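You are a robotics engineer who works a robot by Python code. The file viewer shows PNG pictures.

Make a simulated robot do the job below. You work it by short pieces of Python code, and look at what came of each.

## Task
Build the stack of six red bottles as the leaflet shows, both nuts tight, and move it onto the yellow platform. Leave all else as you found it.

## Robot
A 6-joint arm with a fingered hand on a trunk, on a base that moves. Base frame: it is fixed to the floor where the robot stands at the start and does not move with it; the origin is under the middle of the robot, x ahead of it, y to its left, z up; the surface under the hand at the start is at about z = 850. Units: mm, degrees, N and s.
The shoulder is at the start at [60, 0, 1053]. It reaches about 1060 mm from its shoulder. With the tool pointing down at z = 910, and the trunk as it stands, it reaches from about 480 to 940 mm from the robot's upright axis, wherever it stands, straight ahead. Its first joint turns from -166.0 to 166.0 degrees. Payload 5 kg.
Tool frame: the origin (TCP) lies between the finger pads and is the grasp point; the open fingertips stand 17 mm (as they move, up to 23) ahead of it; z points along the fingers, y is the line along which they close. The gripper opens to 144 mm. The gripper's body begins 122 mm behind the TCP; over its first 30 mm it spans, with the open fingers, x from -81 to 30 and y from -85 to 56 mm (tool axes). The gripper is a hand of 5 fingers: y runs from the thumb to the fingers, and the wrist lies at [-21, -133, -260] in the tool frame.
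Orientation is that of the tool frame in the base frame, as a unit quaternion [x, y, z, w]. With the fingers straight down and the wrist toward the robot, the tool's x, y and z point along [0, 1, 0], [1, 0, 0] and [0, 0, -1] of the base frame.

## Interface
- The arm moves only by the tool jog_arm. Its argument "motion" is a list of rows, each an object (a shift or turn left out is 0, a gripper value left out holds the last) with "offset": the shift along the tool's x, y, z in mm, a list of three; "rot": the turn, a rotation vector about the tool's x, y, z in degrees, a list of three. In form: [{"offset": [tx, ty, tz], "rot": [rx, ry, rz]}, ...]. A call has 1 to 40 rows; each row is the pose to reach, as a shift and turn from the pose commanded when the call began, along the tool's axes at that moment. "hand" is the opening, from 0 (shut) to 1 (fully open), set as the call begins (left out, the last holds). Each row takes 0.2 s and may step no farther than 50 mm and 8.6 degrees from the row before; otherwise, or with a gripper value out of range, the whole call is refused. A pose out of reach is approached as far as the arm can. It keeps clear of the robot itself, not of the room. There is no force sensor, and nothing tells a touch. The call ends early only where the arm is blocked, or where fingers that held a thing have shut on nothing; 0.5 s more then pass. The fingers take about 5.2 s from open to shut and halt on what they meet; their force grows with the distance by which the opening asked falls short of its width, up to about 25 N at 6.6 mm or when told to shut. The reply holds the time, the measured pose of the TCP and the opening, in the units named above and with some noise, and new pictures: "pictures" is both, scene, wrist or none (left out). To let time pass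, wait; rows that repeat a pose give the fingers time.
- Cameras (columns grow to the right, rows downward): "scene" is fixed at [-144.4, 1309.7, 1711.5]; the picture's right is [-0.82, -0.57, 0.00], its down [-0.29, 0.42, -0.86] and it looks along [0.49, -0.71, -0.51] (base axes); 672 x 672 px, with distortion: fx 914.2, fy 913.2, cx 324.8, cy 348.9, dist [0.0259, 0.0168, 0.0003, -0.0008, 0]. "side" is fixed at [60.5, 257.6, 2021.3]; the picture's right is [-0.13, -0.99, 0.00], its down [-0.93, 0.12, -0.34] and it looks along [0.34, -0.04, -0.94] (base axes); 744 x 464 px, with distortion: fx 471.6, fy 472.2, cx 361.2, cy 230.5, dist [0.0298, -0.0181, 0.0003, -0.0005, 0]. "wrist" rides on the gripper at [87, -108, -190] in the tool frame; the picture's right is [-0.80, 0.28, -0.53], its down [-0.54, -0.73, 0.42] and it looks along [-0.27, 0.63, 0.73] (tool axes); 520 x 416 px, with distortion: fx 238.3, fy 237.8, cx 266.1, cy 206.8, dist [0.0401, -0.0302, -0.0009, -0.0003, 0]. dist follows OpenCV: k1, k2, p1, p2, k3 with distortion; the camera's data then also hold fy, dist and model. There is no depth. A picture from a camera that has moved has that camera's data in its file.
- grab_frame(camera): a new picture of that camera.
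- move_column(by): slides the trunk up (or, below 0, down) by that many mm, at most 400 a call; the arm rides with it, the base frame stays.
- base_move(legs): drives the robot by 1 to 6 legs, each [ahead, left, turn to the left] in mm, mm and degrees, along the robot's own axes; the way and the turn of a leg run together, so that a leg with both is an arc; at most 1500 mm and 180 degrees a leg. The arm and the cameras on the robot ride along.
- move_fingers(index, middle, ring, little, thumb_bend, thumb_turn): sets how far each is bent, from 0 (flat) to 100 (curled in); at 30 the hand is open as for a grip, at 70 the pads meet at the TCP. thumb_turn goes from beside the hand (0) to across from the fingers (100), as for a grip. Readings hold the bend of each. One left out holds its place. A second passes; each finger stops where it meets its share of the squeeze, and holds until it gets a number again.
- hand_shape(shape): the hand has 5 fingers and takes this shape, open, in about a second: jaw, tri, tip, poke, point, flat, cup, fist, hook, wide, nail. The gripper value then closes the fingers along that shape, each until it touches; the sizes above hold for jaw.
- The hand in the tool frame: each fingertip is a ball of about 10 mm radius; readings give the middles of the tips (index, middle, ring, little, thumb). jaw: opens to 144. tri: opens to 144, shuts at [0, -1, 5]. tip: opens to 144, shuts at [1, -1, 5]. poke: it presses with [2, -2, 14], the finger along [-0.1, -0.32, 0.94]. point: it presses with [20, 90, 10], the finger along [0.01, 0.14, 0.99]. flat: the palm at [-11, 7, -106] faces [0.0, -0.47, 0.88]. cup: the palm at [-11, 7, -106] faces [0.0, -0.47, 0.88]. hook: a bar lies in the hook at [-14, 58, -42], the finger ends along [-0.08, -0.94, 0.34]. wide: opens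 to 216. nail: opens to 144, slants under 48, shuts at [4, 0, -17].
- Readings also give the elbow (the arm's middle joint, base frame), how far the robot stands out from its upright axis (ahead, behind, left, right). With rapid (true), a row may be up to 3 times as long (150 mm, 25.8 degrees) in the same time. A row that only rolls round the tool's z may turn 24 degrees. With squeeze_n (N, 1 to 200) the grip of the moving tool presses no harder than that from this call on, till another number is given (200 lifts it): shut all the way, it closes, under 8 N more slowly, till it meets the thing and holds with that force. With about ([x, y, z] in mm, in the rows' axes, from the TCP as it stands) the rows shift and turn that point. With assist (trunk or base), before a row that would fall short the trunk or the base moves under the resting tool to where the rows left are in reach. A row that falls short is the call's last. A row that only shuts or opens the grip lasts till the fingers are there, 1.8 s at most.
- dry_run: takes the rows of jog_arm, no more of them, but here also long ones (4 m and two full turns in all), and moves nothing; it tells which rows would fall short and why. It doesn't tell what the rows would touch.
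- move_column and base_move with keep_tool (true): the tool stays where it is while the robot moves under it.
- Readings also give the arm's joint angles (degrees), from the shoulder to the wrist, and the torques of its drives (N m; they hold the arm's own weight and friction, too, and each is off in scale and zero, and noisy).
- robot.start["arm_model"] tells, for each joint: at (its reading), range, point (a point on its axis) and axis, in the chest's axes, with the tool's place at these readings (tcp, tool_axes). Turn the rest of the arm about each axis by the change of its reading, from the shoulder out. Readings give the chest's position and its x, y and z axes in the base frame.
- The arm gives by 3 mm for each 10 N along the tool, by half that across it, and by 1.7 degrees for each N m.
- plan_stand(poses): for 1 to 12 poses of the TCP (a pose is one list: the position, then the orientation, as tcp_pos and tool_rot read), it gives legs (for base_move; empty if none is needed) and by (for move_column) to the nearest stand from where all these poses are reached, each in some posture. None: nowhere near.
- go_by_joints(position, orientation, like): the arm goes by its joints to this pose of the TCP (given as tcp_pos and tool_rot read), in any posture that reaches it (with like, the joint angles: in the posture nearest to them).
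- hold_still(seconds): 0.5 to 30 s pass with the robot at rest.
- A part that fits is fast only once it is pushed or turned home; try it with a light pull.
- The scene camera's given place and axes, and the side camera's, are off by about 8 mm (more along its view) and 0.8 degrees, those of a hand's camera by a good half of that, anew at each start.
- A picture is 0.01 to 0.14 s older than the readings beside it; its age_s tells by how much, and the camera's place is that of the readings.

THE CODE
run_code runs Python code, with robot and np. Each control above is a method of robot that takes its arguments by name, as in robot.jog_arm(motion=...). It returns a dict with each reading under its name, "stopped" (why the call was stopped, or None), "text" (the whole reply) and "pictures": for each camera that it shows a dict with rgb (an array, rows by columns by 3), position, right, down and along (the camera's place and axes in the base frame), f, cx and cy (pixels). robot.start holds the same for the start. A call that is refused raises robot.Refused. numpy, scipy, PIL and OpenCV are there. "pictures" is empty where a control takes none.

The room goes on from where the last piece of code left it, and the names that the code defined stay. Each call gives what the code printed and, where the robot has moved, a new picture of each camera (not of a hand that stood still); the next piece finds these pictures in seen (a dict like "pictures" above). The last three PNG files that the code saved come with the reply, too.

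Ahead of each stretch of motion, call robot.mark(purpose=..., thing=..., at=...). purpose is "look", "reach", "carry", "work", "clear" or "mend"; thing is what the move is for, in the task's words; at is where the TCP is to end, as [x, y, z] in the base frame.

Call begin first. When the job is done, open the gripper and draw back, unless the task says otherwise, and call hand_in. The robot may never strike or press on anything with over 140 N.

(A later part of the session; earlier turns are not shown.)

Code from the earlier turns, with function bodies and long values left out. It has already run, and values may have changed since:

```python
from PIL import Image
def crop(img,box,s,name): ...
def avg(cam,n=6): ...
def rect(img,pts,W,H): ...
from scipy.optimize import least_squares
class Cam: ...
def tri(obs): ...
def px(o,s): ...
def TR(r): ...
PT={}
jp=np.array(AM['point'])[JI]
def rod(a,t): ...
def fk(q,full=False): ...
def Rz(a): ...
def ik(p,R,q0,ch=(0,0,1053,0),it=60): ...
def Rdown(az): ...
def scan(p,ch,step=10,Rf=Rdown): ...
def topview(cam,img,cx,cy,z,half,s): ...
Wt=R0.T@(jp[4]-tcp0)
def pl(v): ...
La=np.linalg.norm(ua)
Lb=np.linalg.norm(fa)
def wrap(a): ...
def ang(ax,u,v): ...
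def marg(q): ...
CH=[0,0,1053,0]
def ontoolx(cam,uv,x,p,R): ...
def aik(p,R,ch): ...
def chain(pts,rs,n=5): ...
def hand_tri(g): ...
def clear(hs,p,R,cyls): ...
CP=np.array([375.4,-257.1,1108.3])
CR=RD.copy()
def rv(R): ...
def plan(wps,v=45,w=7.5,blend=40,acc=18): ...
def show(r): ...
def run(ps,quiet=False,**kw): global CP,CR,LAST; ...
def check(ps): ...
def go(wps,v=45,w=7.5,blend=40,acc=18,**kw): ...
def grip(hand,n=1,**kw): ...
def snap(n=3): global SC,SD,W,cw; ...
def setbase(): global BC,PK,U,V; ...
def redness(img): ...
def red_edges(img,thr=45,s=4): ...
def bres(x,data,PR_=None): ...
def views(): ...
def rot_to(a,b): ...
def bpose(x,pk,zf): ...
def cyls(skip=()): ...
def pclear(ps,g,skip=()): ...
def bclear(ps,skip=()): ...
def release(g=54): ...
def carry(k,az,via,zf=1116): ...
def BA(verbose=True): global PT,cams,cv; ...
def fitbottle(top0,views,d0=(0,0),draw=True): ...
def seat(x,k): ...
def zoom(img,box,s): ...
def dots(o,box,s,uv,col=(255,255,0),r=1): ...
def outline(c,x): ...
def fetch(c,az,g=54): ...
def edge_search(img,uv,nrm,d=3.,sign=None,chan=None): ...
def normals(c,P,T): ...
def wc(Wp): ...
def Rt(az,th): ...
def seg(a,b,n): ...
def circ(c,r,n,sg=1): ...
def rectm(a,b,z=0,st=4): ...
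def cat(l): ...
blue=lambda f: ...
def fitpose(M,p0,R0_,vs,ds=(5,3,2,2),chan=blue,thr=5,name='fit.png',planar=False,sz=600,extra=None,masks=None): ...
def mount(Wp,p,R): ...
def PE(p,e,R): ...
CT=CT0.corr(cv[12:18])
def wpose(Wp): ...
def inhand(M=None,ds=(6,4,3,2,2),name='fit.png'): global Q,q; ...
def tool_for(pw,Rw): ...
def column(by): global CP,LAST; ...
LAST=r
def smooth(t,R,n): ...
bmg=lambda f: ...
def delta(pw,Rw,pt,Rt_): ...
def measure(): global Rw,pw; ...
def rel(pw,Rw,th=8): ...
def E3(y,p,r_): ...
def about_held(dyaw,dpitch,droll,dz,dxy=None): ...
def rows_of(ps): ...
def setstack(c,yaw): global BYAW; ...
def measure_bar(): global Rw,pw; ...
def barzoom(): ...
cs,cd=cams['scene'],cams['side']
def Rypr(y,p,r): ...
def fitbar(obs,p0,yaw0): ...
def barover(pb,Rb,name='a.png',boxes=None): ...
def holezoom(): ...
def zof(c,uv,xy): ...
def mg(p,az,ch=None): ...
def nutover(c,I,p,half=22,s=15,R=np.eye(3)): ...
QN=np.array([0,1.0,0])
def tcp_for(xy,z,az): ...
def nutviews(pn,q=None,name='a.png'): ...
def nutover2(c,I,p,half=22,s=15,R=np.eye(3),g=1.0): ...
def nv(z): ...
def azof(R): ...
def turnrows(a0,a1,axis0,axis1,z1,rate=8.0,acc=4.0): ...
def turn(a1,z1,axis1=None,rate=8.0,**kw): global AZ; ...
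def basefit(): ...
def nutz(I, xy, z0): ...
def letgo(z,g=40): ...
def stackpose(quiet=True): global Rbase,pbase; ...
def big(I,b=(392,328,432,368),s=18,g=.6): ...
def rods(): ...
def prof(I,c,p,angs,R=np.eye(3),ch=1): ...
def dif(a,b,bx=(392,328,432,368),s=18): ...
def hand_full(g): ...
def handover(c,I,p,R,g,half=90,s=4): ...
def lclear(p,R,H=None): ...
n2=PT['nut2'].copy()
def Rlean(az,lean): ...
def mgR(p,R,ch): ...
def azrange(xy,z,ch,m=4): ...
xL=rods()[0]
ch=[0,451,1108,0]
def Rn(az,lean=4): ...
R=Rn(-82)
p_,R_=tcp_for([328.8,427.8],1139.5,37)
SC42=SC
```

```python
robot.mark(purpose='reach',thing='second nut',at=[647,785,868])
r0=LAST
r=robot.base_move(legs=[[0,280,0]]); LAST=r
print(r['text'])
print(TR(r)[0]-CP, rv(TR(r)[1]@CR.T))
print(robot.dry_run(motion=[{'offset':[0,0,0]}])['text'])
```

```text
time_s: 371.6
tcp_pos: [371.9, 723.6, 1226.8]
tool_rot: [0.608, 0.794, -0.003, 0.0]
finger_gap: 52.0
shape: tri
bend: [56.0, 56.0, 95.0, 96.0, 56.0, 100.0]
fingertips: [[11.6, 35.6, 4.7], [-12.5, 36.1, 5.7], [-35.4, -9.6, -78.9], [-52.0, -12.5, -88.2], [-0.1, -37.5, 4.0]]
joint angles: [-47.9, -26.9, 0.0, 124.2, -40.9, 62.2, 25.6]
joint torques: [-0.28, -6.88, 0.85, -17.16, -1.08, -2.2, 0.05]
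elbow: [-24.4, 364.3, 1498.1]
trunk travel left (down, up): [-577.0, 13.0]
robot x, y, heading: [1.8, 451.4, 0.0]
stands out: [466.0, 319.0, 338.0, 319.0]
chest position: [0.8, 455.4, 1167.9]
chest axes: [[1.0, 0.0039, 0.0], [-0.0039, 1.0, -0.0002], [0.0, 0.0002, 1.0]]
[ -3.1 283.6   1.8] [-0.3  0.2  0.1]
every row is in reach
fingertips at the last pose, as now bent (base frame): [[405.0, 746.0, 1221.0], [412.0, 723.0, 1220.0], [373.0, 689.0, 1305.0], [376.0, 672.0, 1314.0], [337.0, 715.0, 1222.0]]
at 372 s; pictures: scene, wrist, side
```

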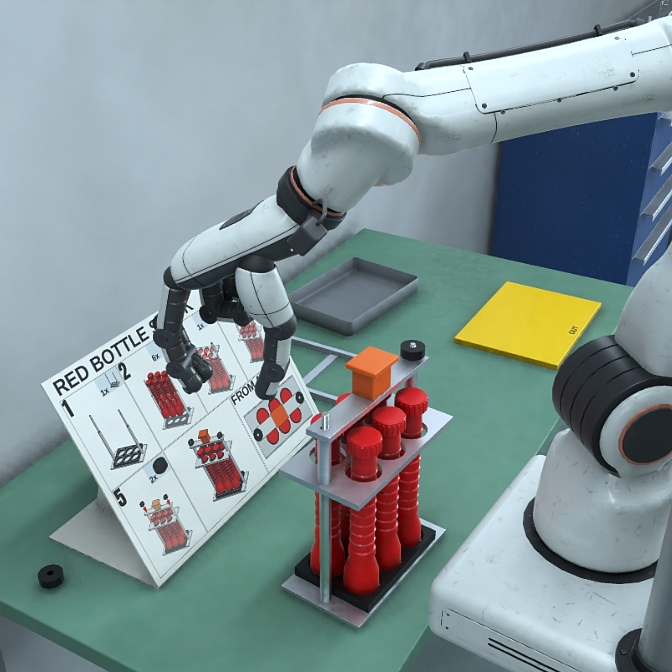

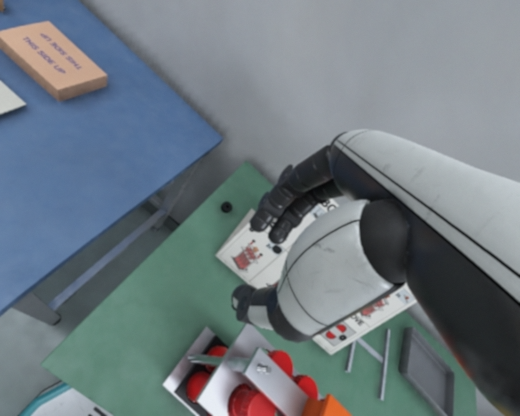

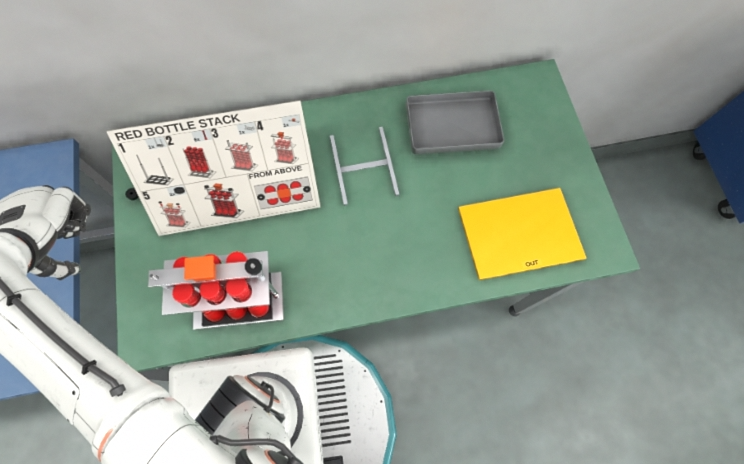

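```python
snap(6)
CP=np.array([373.2,724.5,1225.3]); CR=Rdown(15.05); CH[:]=[1,454,1168,0]
print('box corner',tri([(cs,np.array([433.,586])),(cd,np.array([171.,367]))]), 'table edge',cs.atz(np.array([420.,655]),852),cd.atz(np.array([160.,364]),852))
def toolpt(P,p=None,R=None): p=CP if p is None else p; R=CR if R is None else R; return (np.array(P)-p)@R
o=[]
for P in (np.r_[rods()[0],1141.4],PT['nut2']):
    u=CT.proj(toolpt(P)); b=np.array([int(u[0])-15,int(u[1])-15,int(u[0])+15,int(u[1])+15]); im=(255*(zoom(W['rgb'],b,22)/255.)**.6).astype(np.uint8); dots(im,b,22,u,(255,0,255),3); print(b); o.append(im)
Image.fromarray(np.hstack(o)).save('a.png')
```

```text
box corner (array([177.8, 634.2, 983.8]), array([-0.3, -0.1,  0.2,  0.6])) table edge [194.3 620.4 852. ] [203.6 708.4 852. ]
[256 355 286 385]
[212 191 242 221]
at 372 s; pictures: a.png
```

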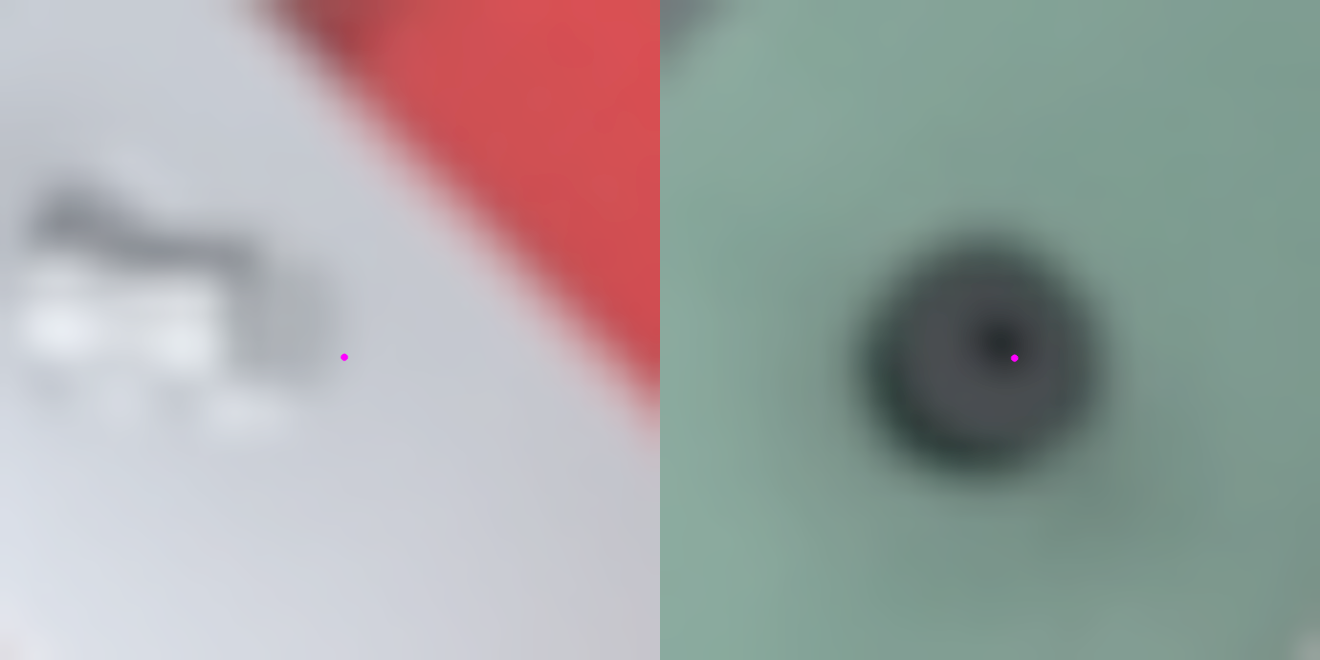

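```python
P=np.r_[rods()[0],1141.4]; a=CT.atz(px((256,355),22)(277,316),toolpt(P)[2]); print(P-CR@a-CP)
P=PT['nut2']; a2=CT.atz(px((212,191),22)(338,343),toolpt(P)[2]); print(P-CR@a2-CP)
Image.fromarray(np.hstack([zoom(SC['rgb'],(380,522,530,672),5),zoom(SD['rgb'],(110,314,260,464),5)])).save('a.png')
for z in (984,914): print(cs.proj(np.array([177.8,634.2,z])))
```

```text
[ 0.8 -4.3  0. ]
[ 0.2 -2.7  0. ]
[432.7 585.8]
[429.4 631.3]
at 372 s; pictures: a.png
```

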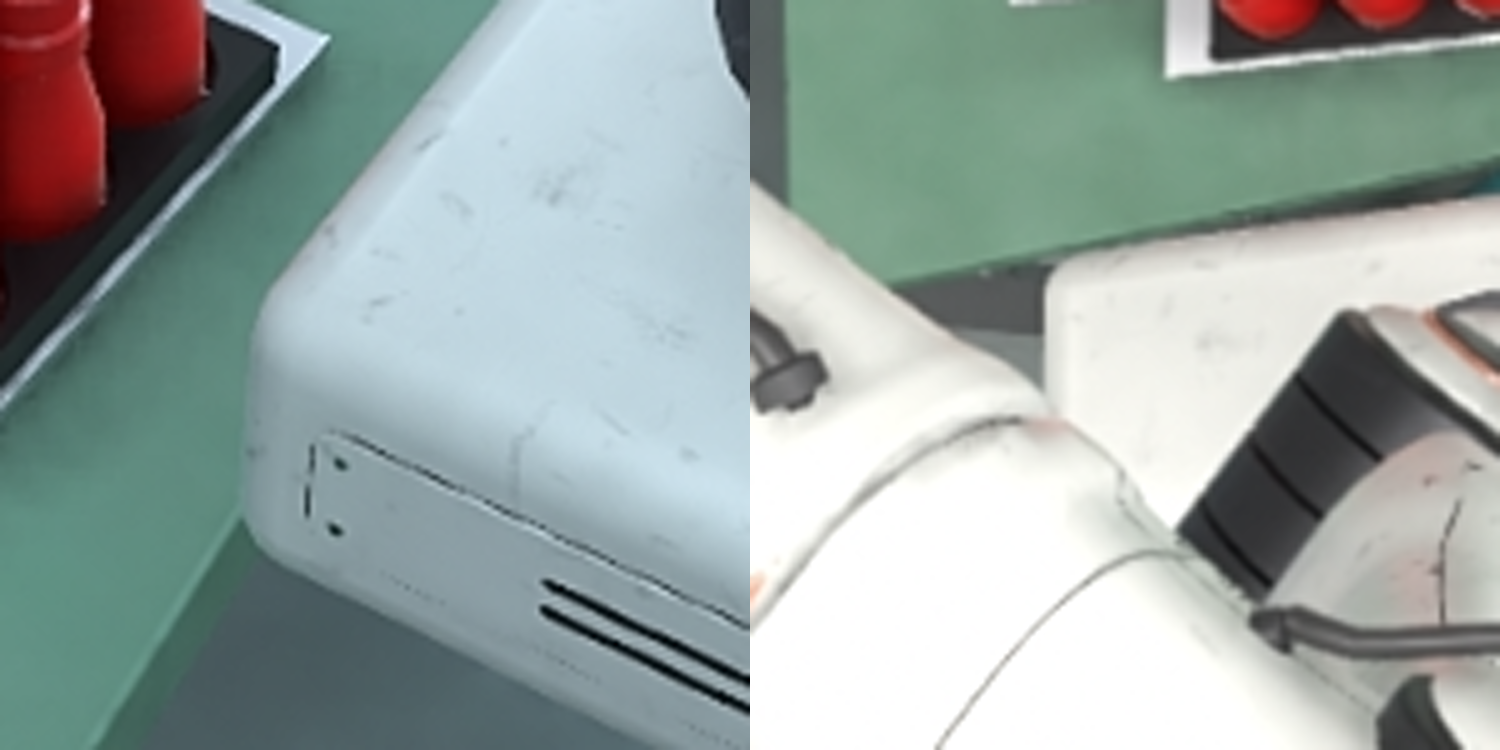

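```python
CP=np.array([373.6,721.0,1225.3]); CH[:]=[1,451,1168,0]
RN=Rn(-82)
HF52=np.vstack([hand_full(52),[[-66,25,-108,15],[-64,25,-62,12]]])
psA=plan([([450,775,1205],Rdown(-35),60),([545,820,1070],RN)],acc=14)
def rep(ps,ch): 
    print([(int(lclear(p,R,HF52)),int(clear(HF52,p,R,[(333,615,1142,22),(332,521,1165,33),(332,570,1097,85)])),mgR(p,R,ch)) for p,R in ps])
rep(psA,CH)
sv=CP,CR
CP,CR=np.array([545,820,1020.]),RN
psB=plan([([628,815,925],RN,30),([647,789,895],RN)],v=30,acc=10); rep(psB,[1,451,1118,0]); print(np.array([p for p,R in psB]))
CP,CR=sv
```

```text
[(260, 99, 22), (255, 99, 23), (247, 99, 25), (238, 99, 28), (229, 99, 31), (220, 99, 35), (209, 99, 38), (198, 99, 42), (185, 99, 46), (166, 99, 51), (148, 99, 56), (130, 99, 55), (114, 99, 50), (100, 99, 45), (90, 99, 40), (85, 99, 37), (83, 99, 36)]
[(61, 99, 36), (52, 99, 37), (41, 99, 39), (30, 99, 40), (18, 99, 41), (22, 99, 42), (23, 99, 45), (21, 99, 46), (18, 99, 46)]
[[ 548.2  819.8 1016.3]
 [ 557.3  819.3 1005.9]
 [ 572.4  818.3  988.6]
 [ 591.1  817.2  967.2]
 [ 609.8  816.1  945.8]
 [ 627.5  811.   924.3]
 [ 638.9  800.1  907.8]
 [ 644.9  791.9  898.3]
 [ 647.   789.   895. ]]
at 372 s; pictures: none, as the robot has not moved
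```

```python
go([([450,775,1205],Rdown(-35),60),([545,824,1070],RN)],acc=14)
column(-50)
go([([632,821,920],RN,30),([647,791,893],RN)],v=28,acc=9)
snap(6)
q2=toolpt(PT['nut2']); print(q2)
Rq=CR.T
Image.fromarray(nutover(CT,W,q2,45,10,Rq)).save('a.png')
Image.fromarray(handover(cs,SC,CP,CR,52,0,1) if False else zoom(SC['rgb'],(0,420,220,640),5)).save('b.png')
```

```text
t 375.6 tcp [ 544.9  828.1 1069.7] err [-0.1  4.1 -0.3] [-0.03  0.16  0.03] gap 52.0 stopped None
None [1.3, 457.9, 1117.8] 1167.6 [-527.0, 63.0]
t 376.8 tcp [ 545.8  827.9 1020.5] err [0.8 3.9 0.5] [-0.16  0.27  0.14] gap 52.0 stopped None
t 379.6 tcp [647.4 794.6 892.7] err [ 0.4  3.6 -0.3] [-0.15  0.16  0.14] gap 52.0 stopped None
[-0.8  4.9 24.7]
[203 214] 10
at 380 s; pictures: scene, wrist, side, a.png, b.png
```

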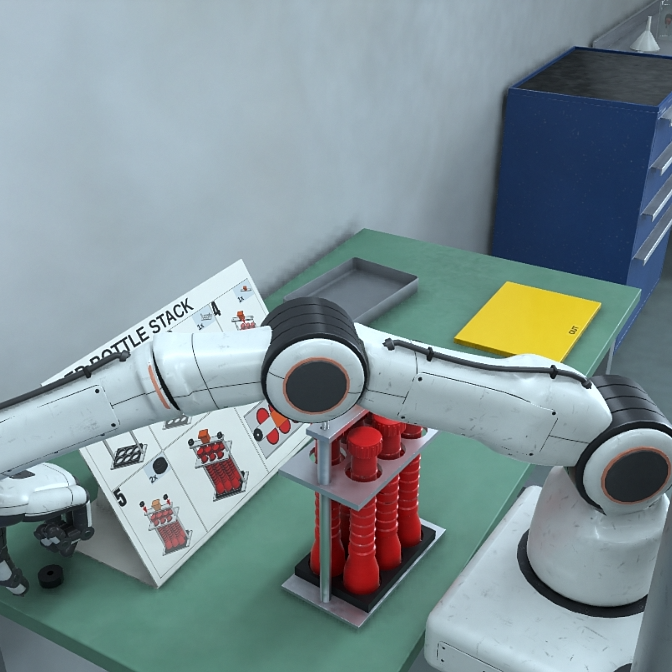

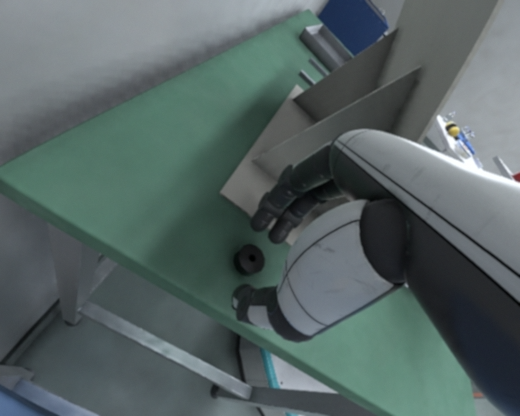

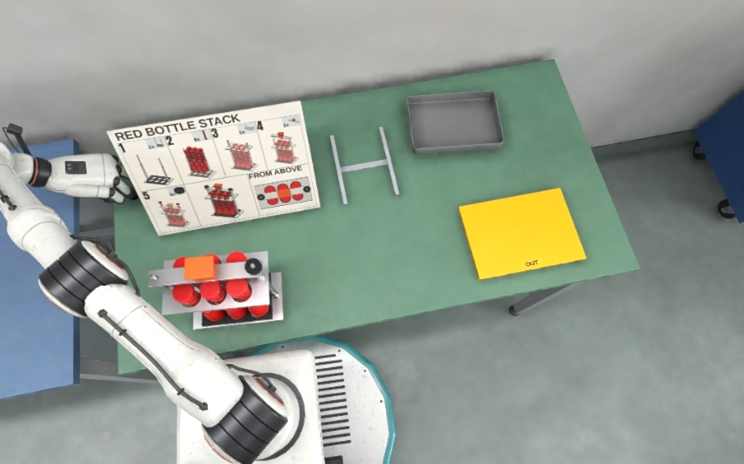

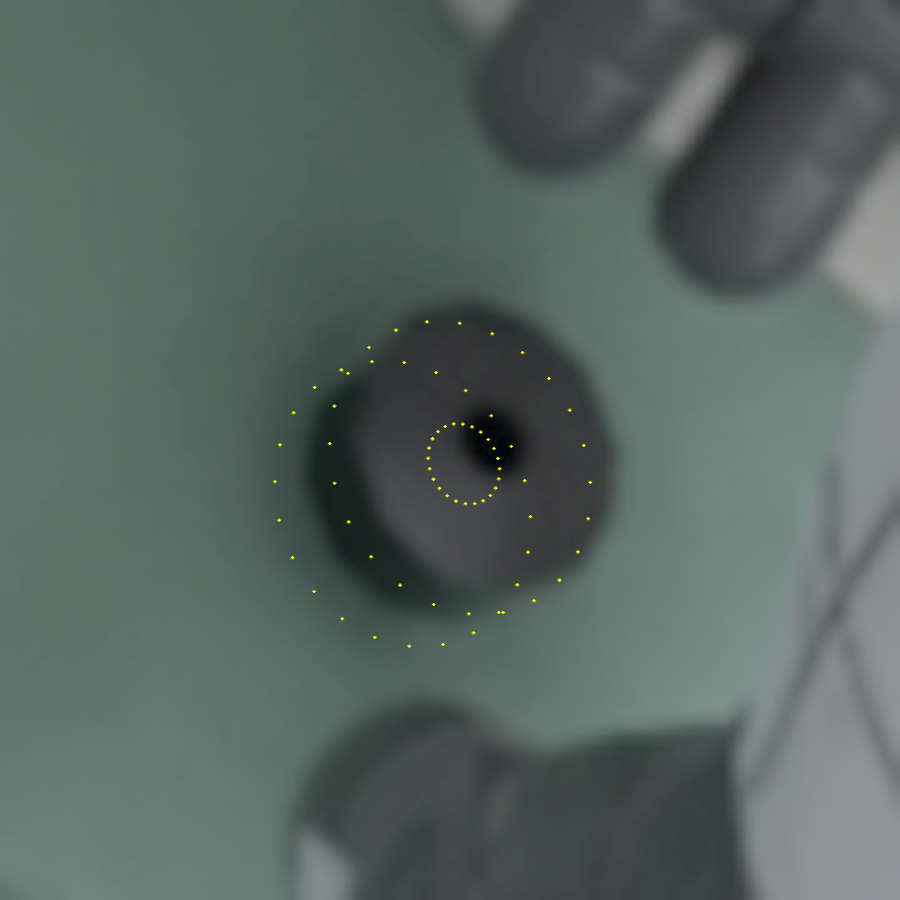

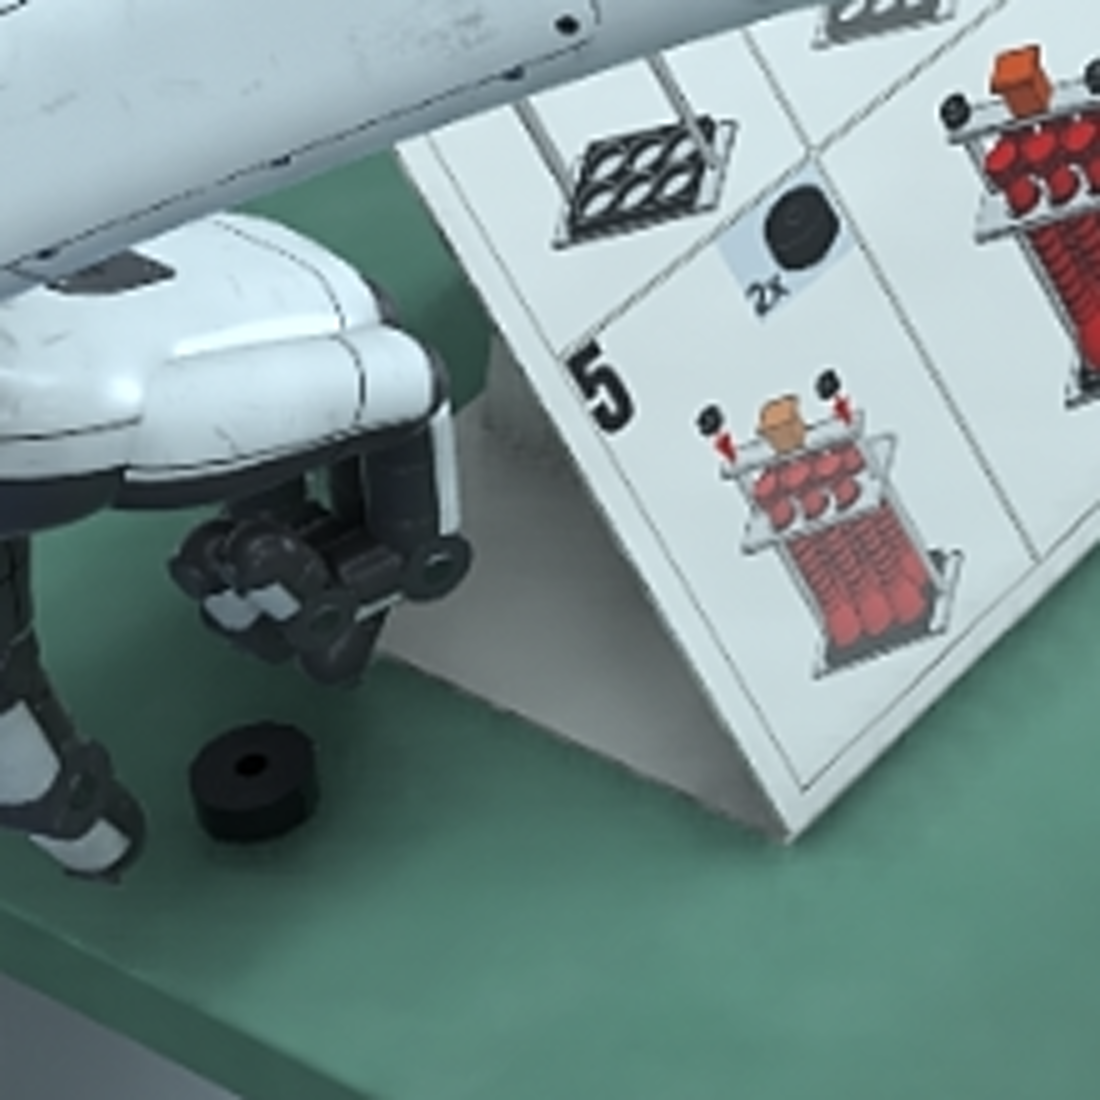

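```python
el=np.array(LAST['elbow']); sh=np.array([61,451,1118.]); wr=CP+CR@np.array([-21,-133,-260.]); print(el,wr)
def segd(P,a,b): t=np.clip((P-a)@(b-a)/((b-a)@(b-a)),0,1); return np.linalg.norm(P-a-t*(b-a))
for P in ([333,615,1142],[317,629,1122],[312,547,1165],[273,630,1048],[290,590,1097]): print(P,round(segd(np.array(P,float),sh,el)),round(segd(np.array(P,float),el,wr)))
def tipsover(c,I,p,R,tips,half=45,s=8):
    u=c.proj(p); b=np.array([max(0,int(u[0])-half),int(u[1])-half,max(0,int(u[0])-half)+2*half,int(u[1])+half]); im=(255*(zoom(I['rgb'],b,s)/255.)**.6).astype(np.uint8)
    for i in (0,1,4):
        P=p+R@np.array(tips[i]); d=(P-c.c)/np.linalg.norm(P-c.c); e1=np.cross(d,[0,0,1.]); e1/=np.linalg.norm(e1); e2=np.cross(d,e1)
        dots(im,b,s,c.proj(np.array([P+9*(e1*np.cos(a)+e2*np.sin(a)) for a in np.linspace(0,6.28,20)])),(255,0,255),1)
    return im
T52=[[12.3,35.8,5.4],[-12.6,35.8,5.6],0,0,[-0.1,-37.5,4.0]]
Image.fromarray(np.hstack([tipsover(cs,SC42,np.array([375.3,440,1225.5]),Rdown(15),T52,55,7),tipsover(cs,SC,CP,CR,T52,55,7)])).save('a.png')
fc=cs.atz(np.array([49.3,536.6]),854); print(fc, CT.proj(toolpt(fc)))
Image.fromarray(zoom(W['rgb'],(200,170,250,220),14)).save('b.png')
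```

```text
[ 307.2  675.4 1250.1] [ 605.2  937.4 1143.1]
[333, 615, 1142] 111 126
[317, 629, 1122] 118 136
[312, 547, 1165] 109 154
[273, 630, 1048] 168 210
[290, 590, 1097] 127 176
[715.7 729.1 854. ] [216.9 192.9]
at 380 s; pictures: a.png, b.png
```

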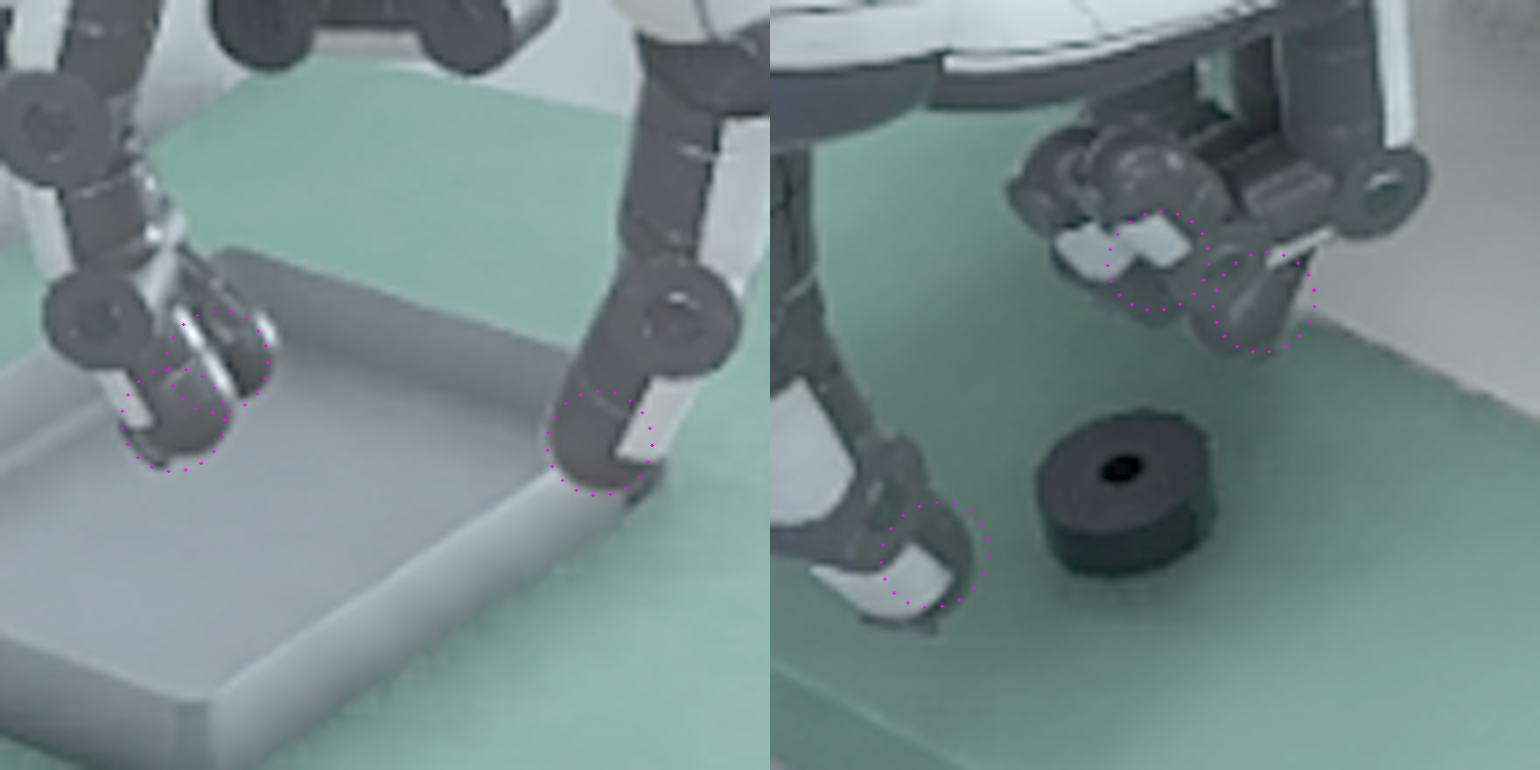

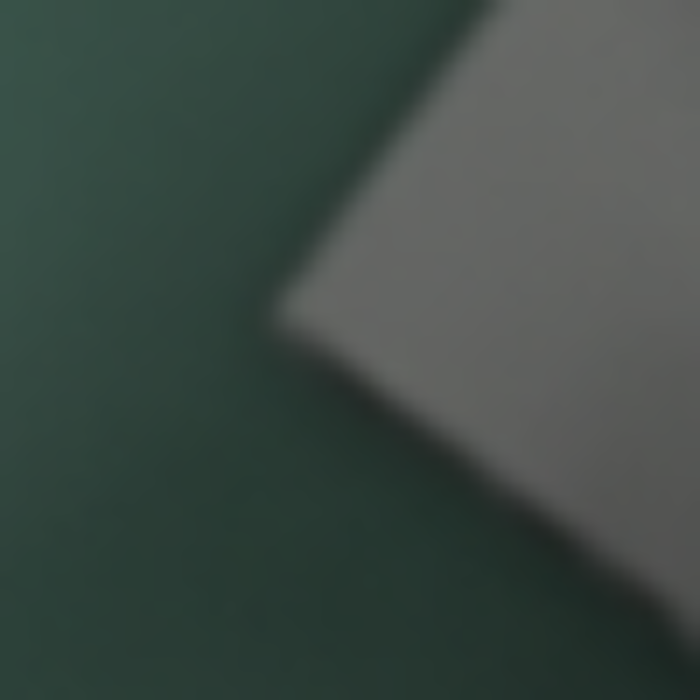

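```python
uvn=px((203,214),10)(494,441)
def f(d): return np.r_[CT.proj(toolpt(PT['nut2'],CP+d))-uvn, (cs.proj(CP+d)-cs.proj(CP)-[-2.4,0.9])*.6]
s=least_squares(f,np.zeros(3)); print(s.x,s.fun); dOff=s.x
```

```text
[ 1.5  3.4 -0.9] [-0.2  0.2 -0.2  0.5]
at 380 s; pictures: none, as the robot has not moved
```

```python
CP=CP+[1.5,3.4,-0.6]
tgt=np.r_[PT['nut2'][:2],864.3]-RN@[0,0.9,5]; print(tgt,lclear(tgt,RN))
print(LAST['joint torques'])
run(smooth(tgt,RN,6),hand=46/144); print(LAST['joint torques'])
snap(4)
Image.fromarray(nutover(CT,W,toolpt(PT['nut2']),45,8,RN.T)).save('a.png'); print(toolpt(PT['nut2']))
Image.fromarray(tipsover(cs,SC,CP,CR,LAST['fingertips'],55,7)).save('b.png')
```

```text
[647.  785.5 869.2] 18.812317498339972
[0.97, -37.52, 0.8, -13.18, -1.9, -0.25, 0.06]
t 381.1 tcp [645.4 785.7 869.6] err [-1.55  0.17  0.37] [-0.15  0.16  0.14] gap 45.0 stopped None
[1.29, -36.55, 0.99, -12.67, -1.75, 0.07, -0.02]
[214 211] 8
[-0.   1.2  0.6]
at 381 s; pictures: scene, wrist, side, a.png, b.png
```

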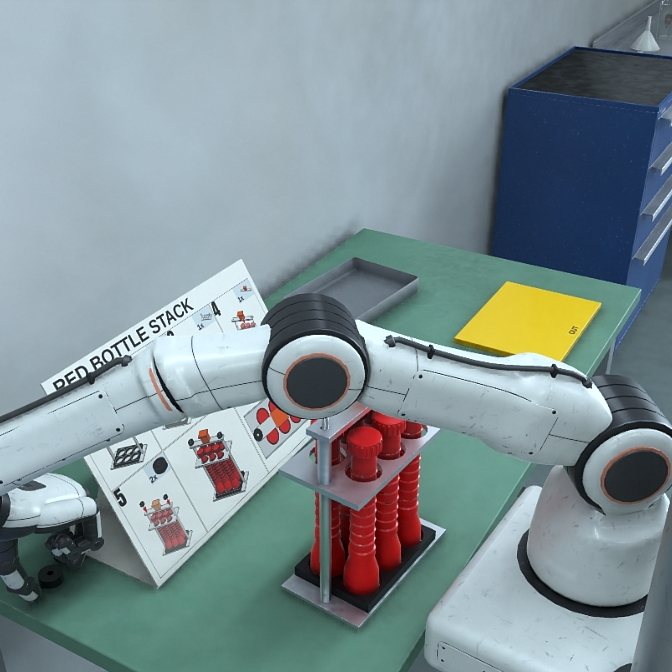

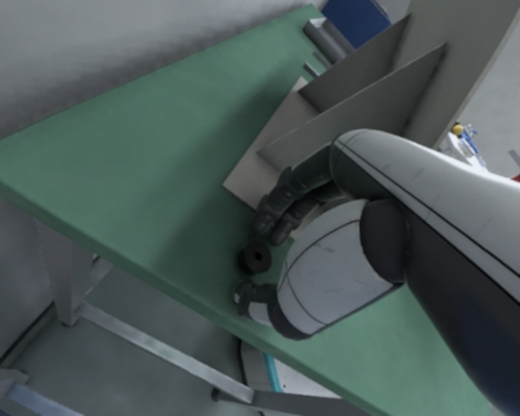

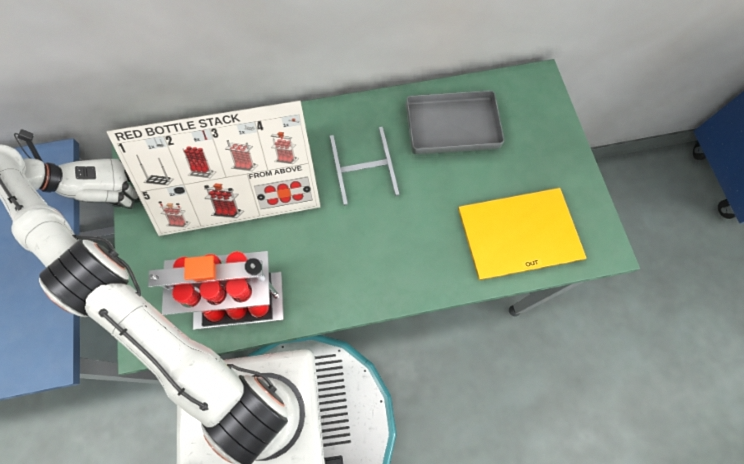

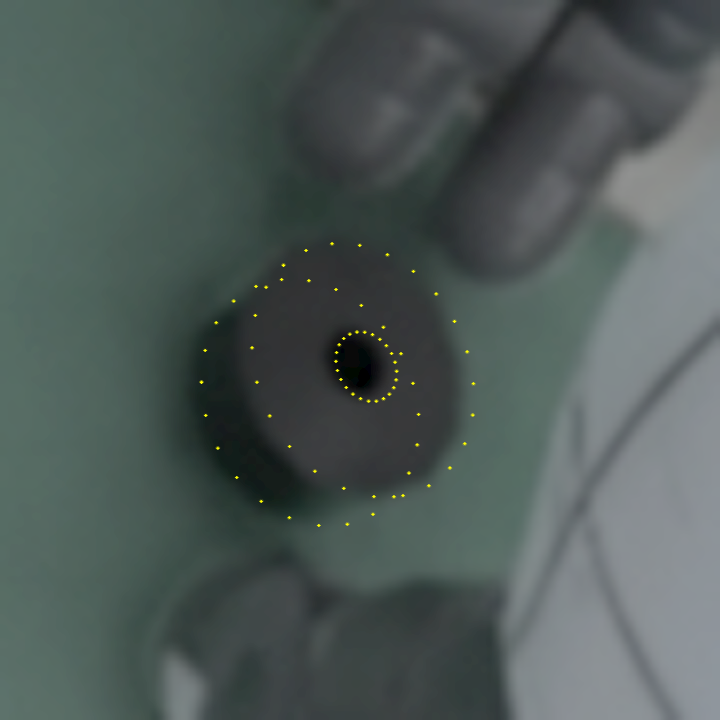

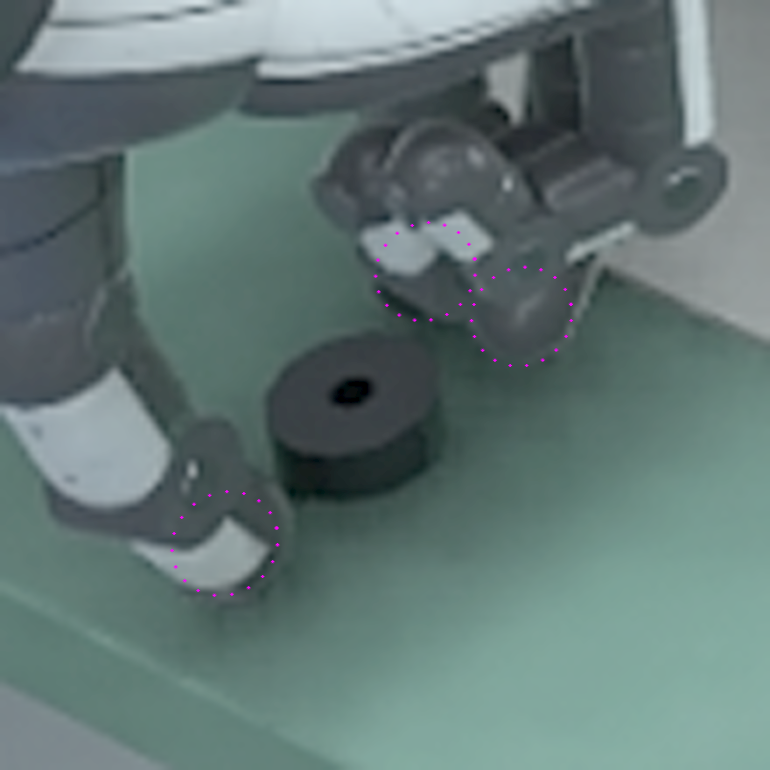

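```python
grip(0,squeeze_n=12); print(LAST['fingertips'])
snap(4); W43=W
assert 18<LAST['finger_gap']<28
robot.mark(purpose='carry',thing='second nut',at=[333.4,615,1144])
go([(CP+[0,2,22],RN,15),([630,822,920],RN)],v=20,acc=8)
snap(6); W44=W
Image.fromarray(np.hstack([nutover(CT,w_,np.array([0,1.2,0.6]),35,10,RN.T) for w_ in(W43,W44)])).save('a.png')
pn=CP+CR@[0,1.2,0.6]; print(cs.proj(pn))
Image.fromarray((255*(zoom(SC['rgb'],(0,500,100,620),7)/255.)**.6).astype(np.uint8)).save('b.png')
```

```text
t 383.0 tcp [645.5 785.9 869.4] err [-1.45  0.37  0.17] [-0.15  0.16  0.14] gap 24.4 stopped None
[[11.6, 21.9, 4.6], [-12.5, 19.4, 5.4], [-35.0, -10.0, -87.4], [-51.0, -9.6, -95.0], [1.3, -22.8, 4.1]]
t 384.6 tcp [628.3 823.3 920.1] err [-1.7  1.3  0.1] [-0.26  0.16  0.25] gap 23.7 stopped None
[224 221] 10
[224 221] 10
[ 29.5 565.3]
at 385 s; pictures: scene, wrist, side, a.png, b.png
```

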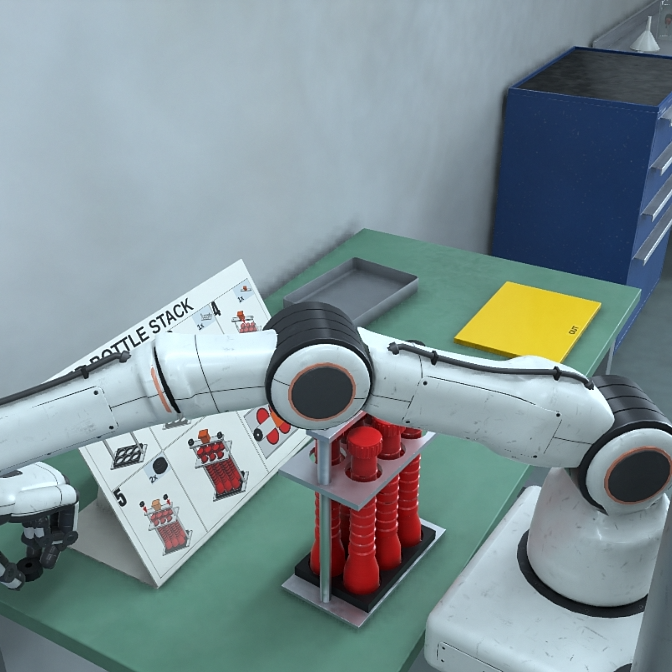

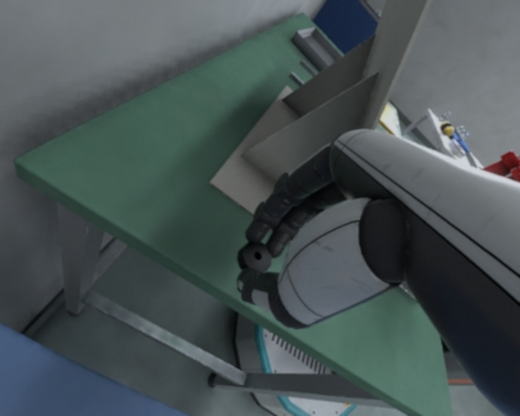

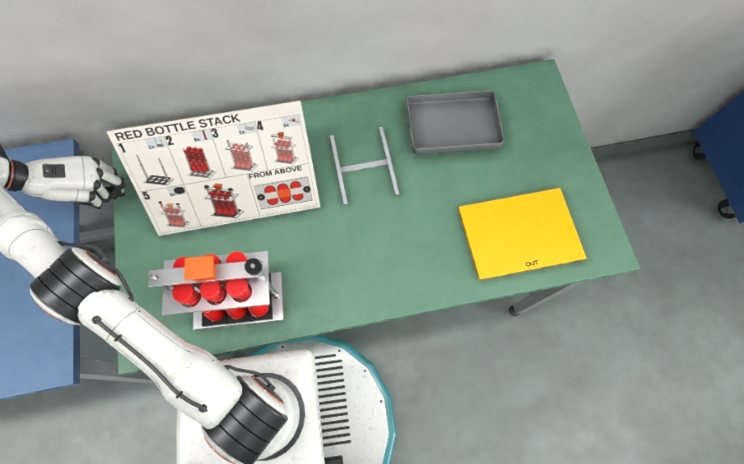

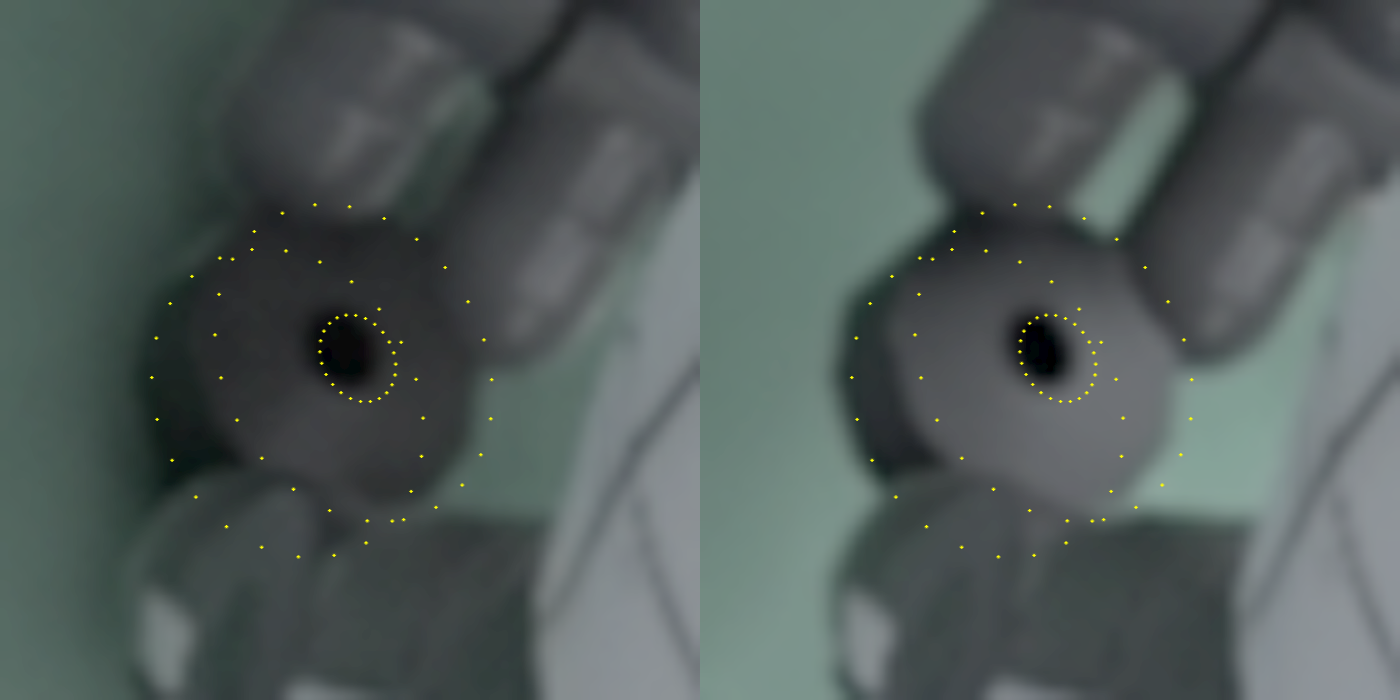

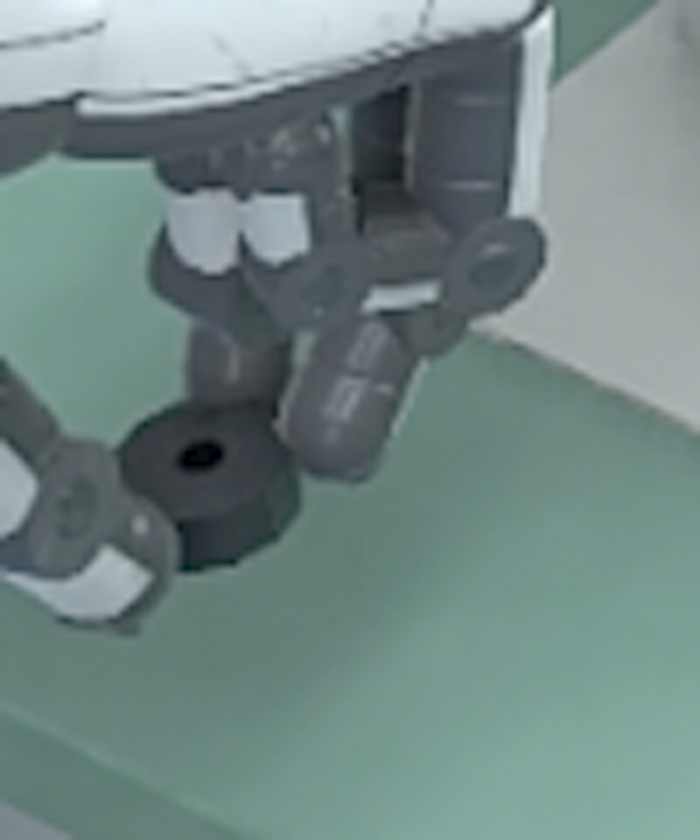

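```python
q2=CT.atz(px((224,221),10)(341,348),0.6); print(q2)
QN2=q2.copy(); LEAN=4.
def tcp_for(xy,z,az):
    R=Rn(az,LEAN); p=np.r_[xy,z]-R@QN; p[2]=z; return p,R
QN=QN2
xL=rods()[0]; print(xL)
print([(a,mgR(*tcp_for(xL,1145,a),CH)) for a in (140,135,130,60,45,30,15,0,-90,-120,-140,-160,-180,-190,-195)])
pL,RL=tcp_for(xL,1166,134)
wps=[([560,824,1020],RN,40),([500,790,1170],Rn(-10),70),([420,700,1215],Rn(70),60),([pL[0],pL[1],1205],RL,25),(pL,RL)]
ps=plan(wps,acc=9); rep(ps,CH); print(len(ps))
def armclear(p,R):
    q_=aik(p,R,CH)[0]; sh=np.array(CH[:3])+jp[1]; wr=p+R@Wt; d=wr-sh; D=np.linalg.norm(d); a=(La*La-Lb*Lb+D*D)/(2*D); u=d/D; v=np.array([0,0,1.])-u*u[2]; v/=np.linalg.norm(v); el=sh+a*u+np.sqrt(La*La-a*a)*v
    return int(min(min(segd(np.array(P,float),sh,el),segd(np.array(P,float),el,wr)) for P in ([333,615,1142],[317,629,1122],[312,547,1165])))
print([armclear(p,R) for p,R in ps])
o=[]
for c,I in((cs,SC42),(cd,SD)):
    u=c.proj(np.r_[xL,1131]); b=np.array([int(u[0])-16,int(u[1])-16,int(u[0])+16,int(u[1])+16]); im=zoom(I['rgb'],b,21).copy(); print(b)
    for r_,z in((3,1141.4),(5,1122)): dots(im,b,21,c.proj(np.array([[xL[0]+r_*np.cos(a),xL[1]+r_*np.sin(a),z] for a in np.linspace(0,6.28,16)])),(255,0,255),2)
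    o.append(im)
Image.fromarray(np.hstack(o)).save('a.png')
```

```text
[1.9 1.1 0.6]
[333.4 615. ]
[(140, -1), (135, 3), (130, 7), (60, 9), (45, 6), (30, 4), (15, 4), (0, 6), (-90, 29), (-120, 14), (-140, 9), (-160, 10), (-180, 17), (-190, 15), (-195, 10)]
[(30, 99, 39), (25, 99, 39), (25, 99, 39), (39, 99, 37), (51, 99, 34), (60, 99, 40), (66, 99, 46), (73, 99, 53), (81, 99, 59), (89, 99, 61), (98, 99, 57), (106, 99, 52), (115, 99, 49), (124, 99, 45), (133, 99, 41), (141, 99, 38), (148, 99, 36), (156, 99, 34), (165, 99, 32), (174, 99, 31), (183, 99, 30), (193, 99, 30), (202, 99, 30), (212, 91, 30), (222, 85, 31), (232, 79, 32), (240, 73, 33), (249, 68, 34), (258, 63, 36), (268, 60, 37), (279, 56, 37), (288, 53, 27), (297, 51, 18), (300, 48, 10), (302, 44, 3), (298, 28, 2), (291, 16, 3), (289, 12, 3)]
38
[118, 123, 132, 145, 160, 176, 190, 204, 216, 226, 236, 244, 252, 258, 264, 267, 270, 271, 272, 272, 272, 272, 272, 272, 272, 272, 272, 272, 272, 272, 271, 271, 270, 269, 269, 269, 269, 269]
[308 404 340 436]
[137 260 169 292]
at 385 s; pictures: a.png
```

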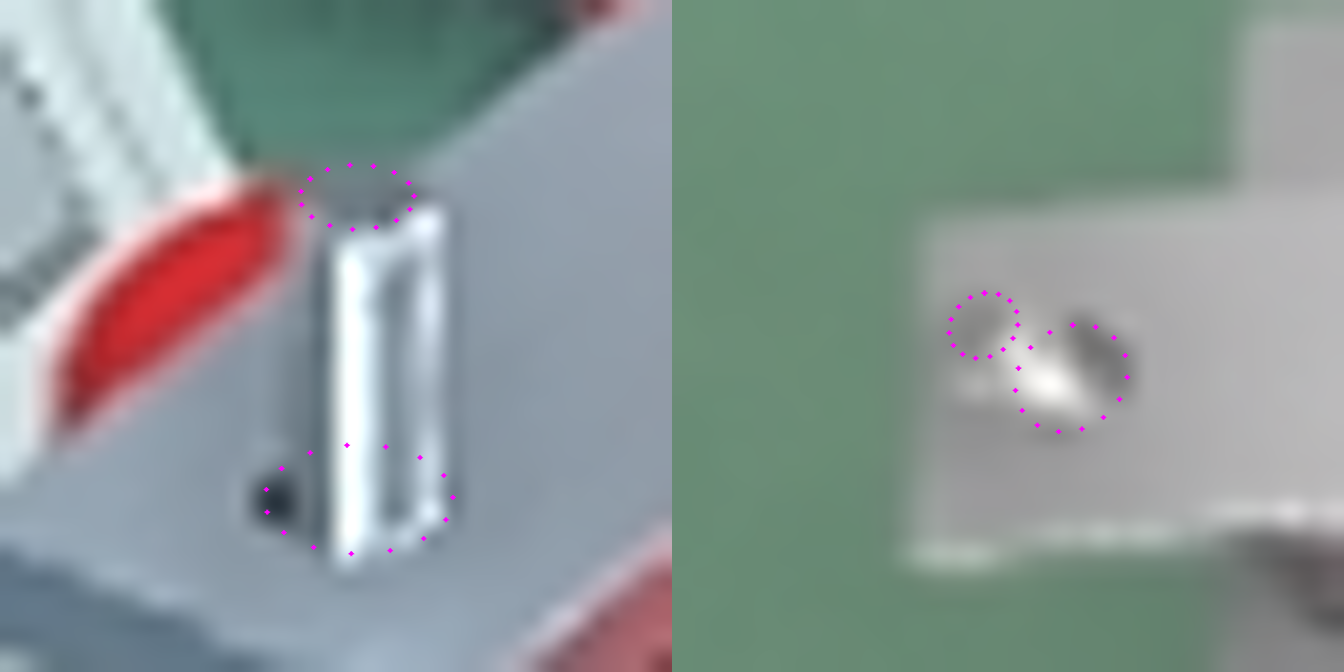

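```python
AZ=128.
pL,RL=tcp_for(xL,1167,AZ)
wps=[([560,824,1020],Rn(-75),40),([500,790,1170],Rn(-10),70),([420,700,1215],Rn(66),60),([pL[0],pL[1],1205],RL,25),(pL,RL)]
go(wps,acc=9)
snap(6)
def nv(z,q=None):
    pn=np.r_[xL,z]
    Image.fromarray(np.hstack([nutover2(cs,SC,pn,30,12,g=.7),nutover2(cd,SD,pn,24,15,g=1.0)])).save('a.png'); Image.fromarray(nutover(CT,W,QN if q is None else q,55,10,CR.T)).save('b.png')
nv(1166.4)
```

```text
t 392.9 tcp [ 335.7  617.  1169. ] err [0.01 1.73 2.  ] [-0.13  0.03  0.07] gap 23.6 stopped None
[294 363] 12
[121 247] 15
[202 200] 10
at 393 s; pictures: scene, wrist, side, a.png, b.png
```

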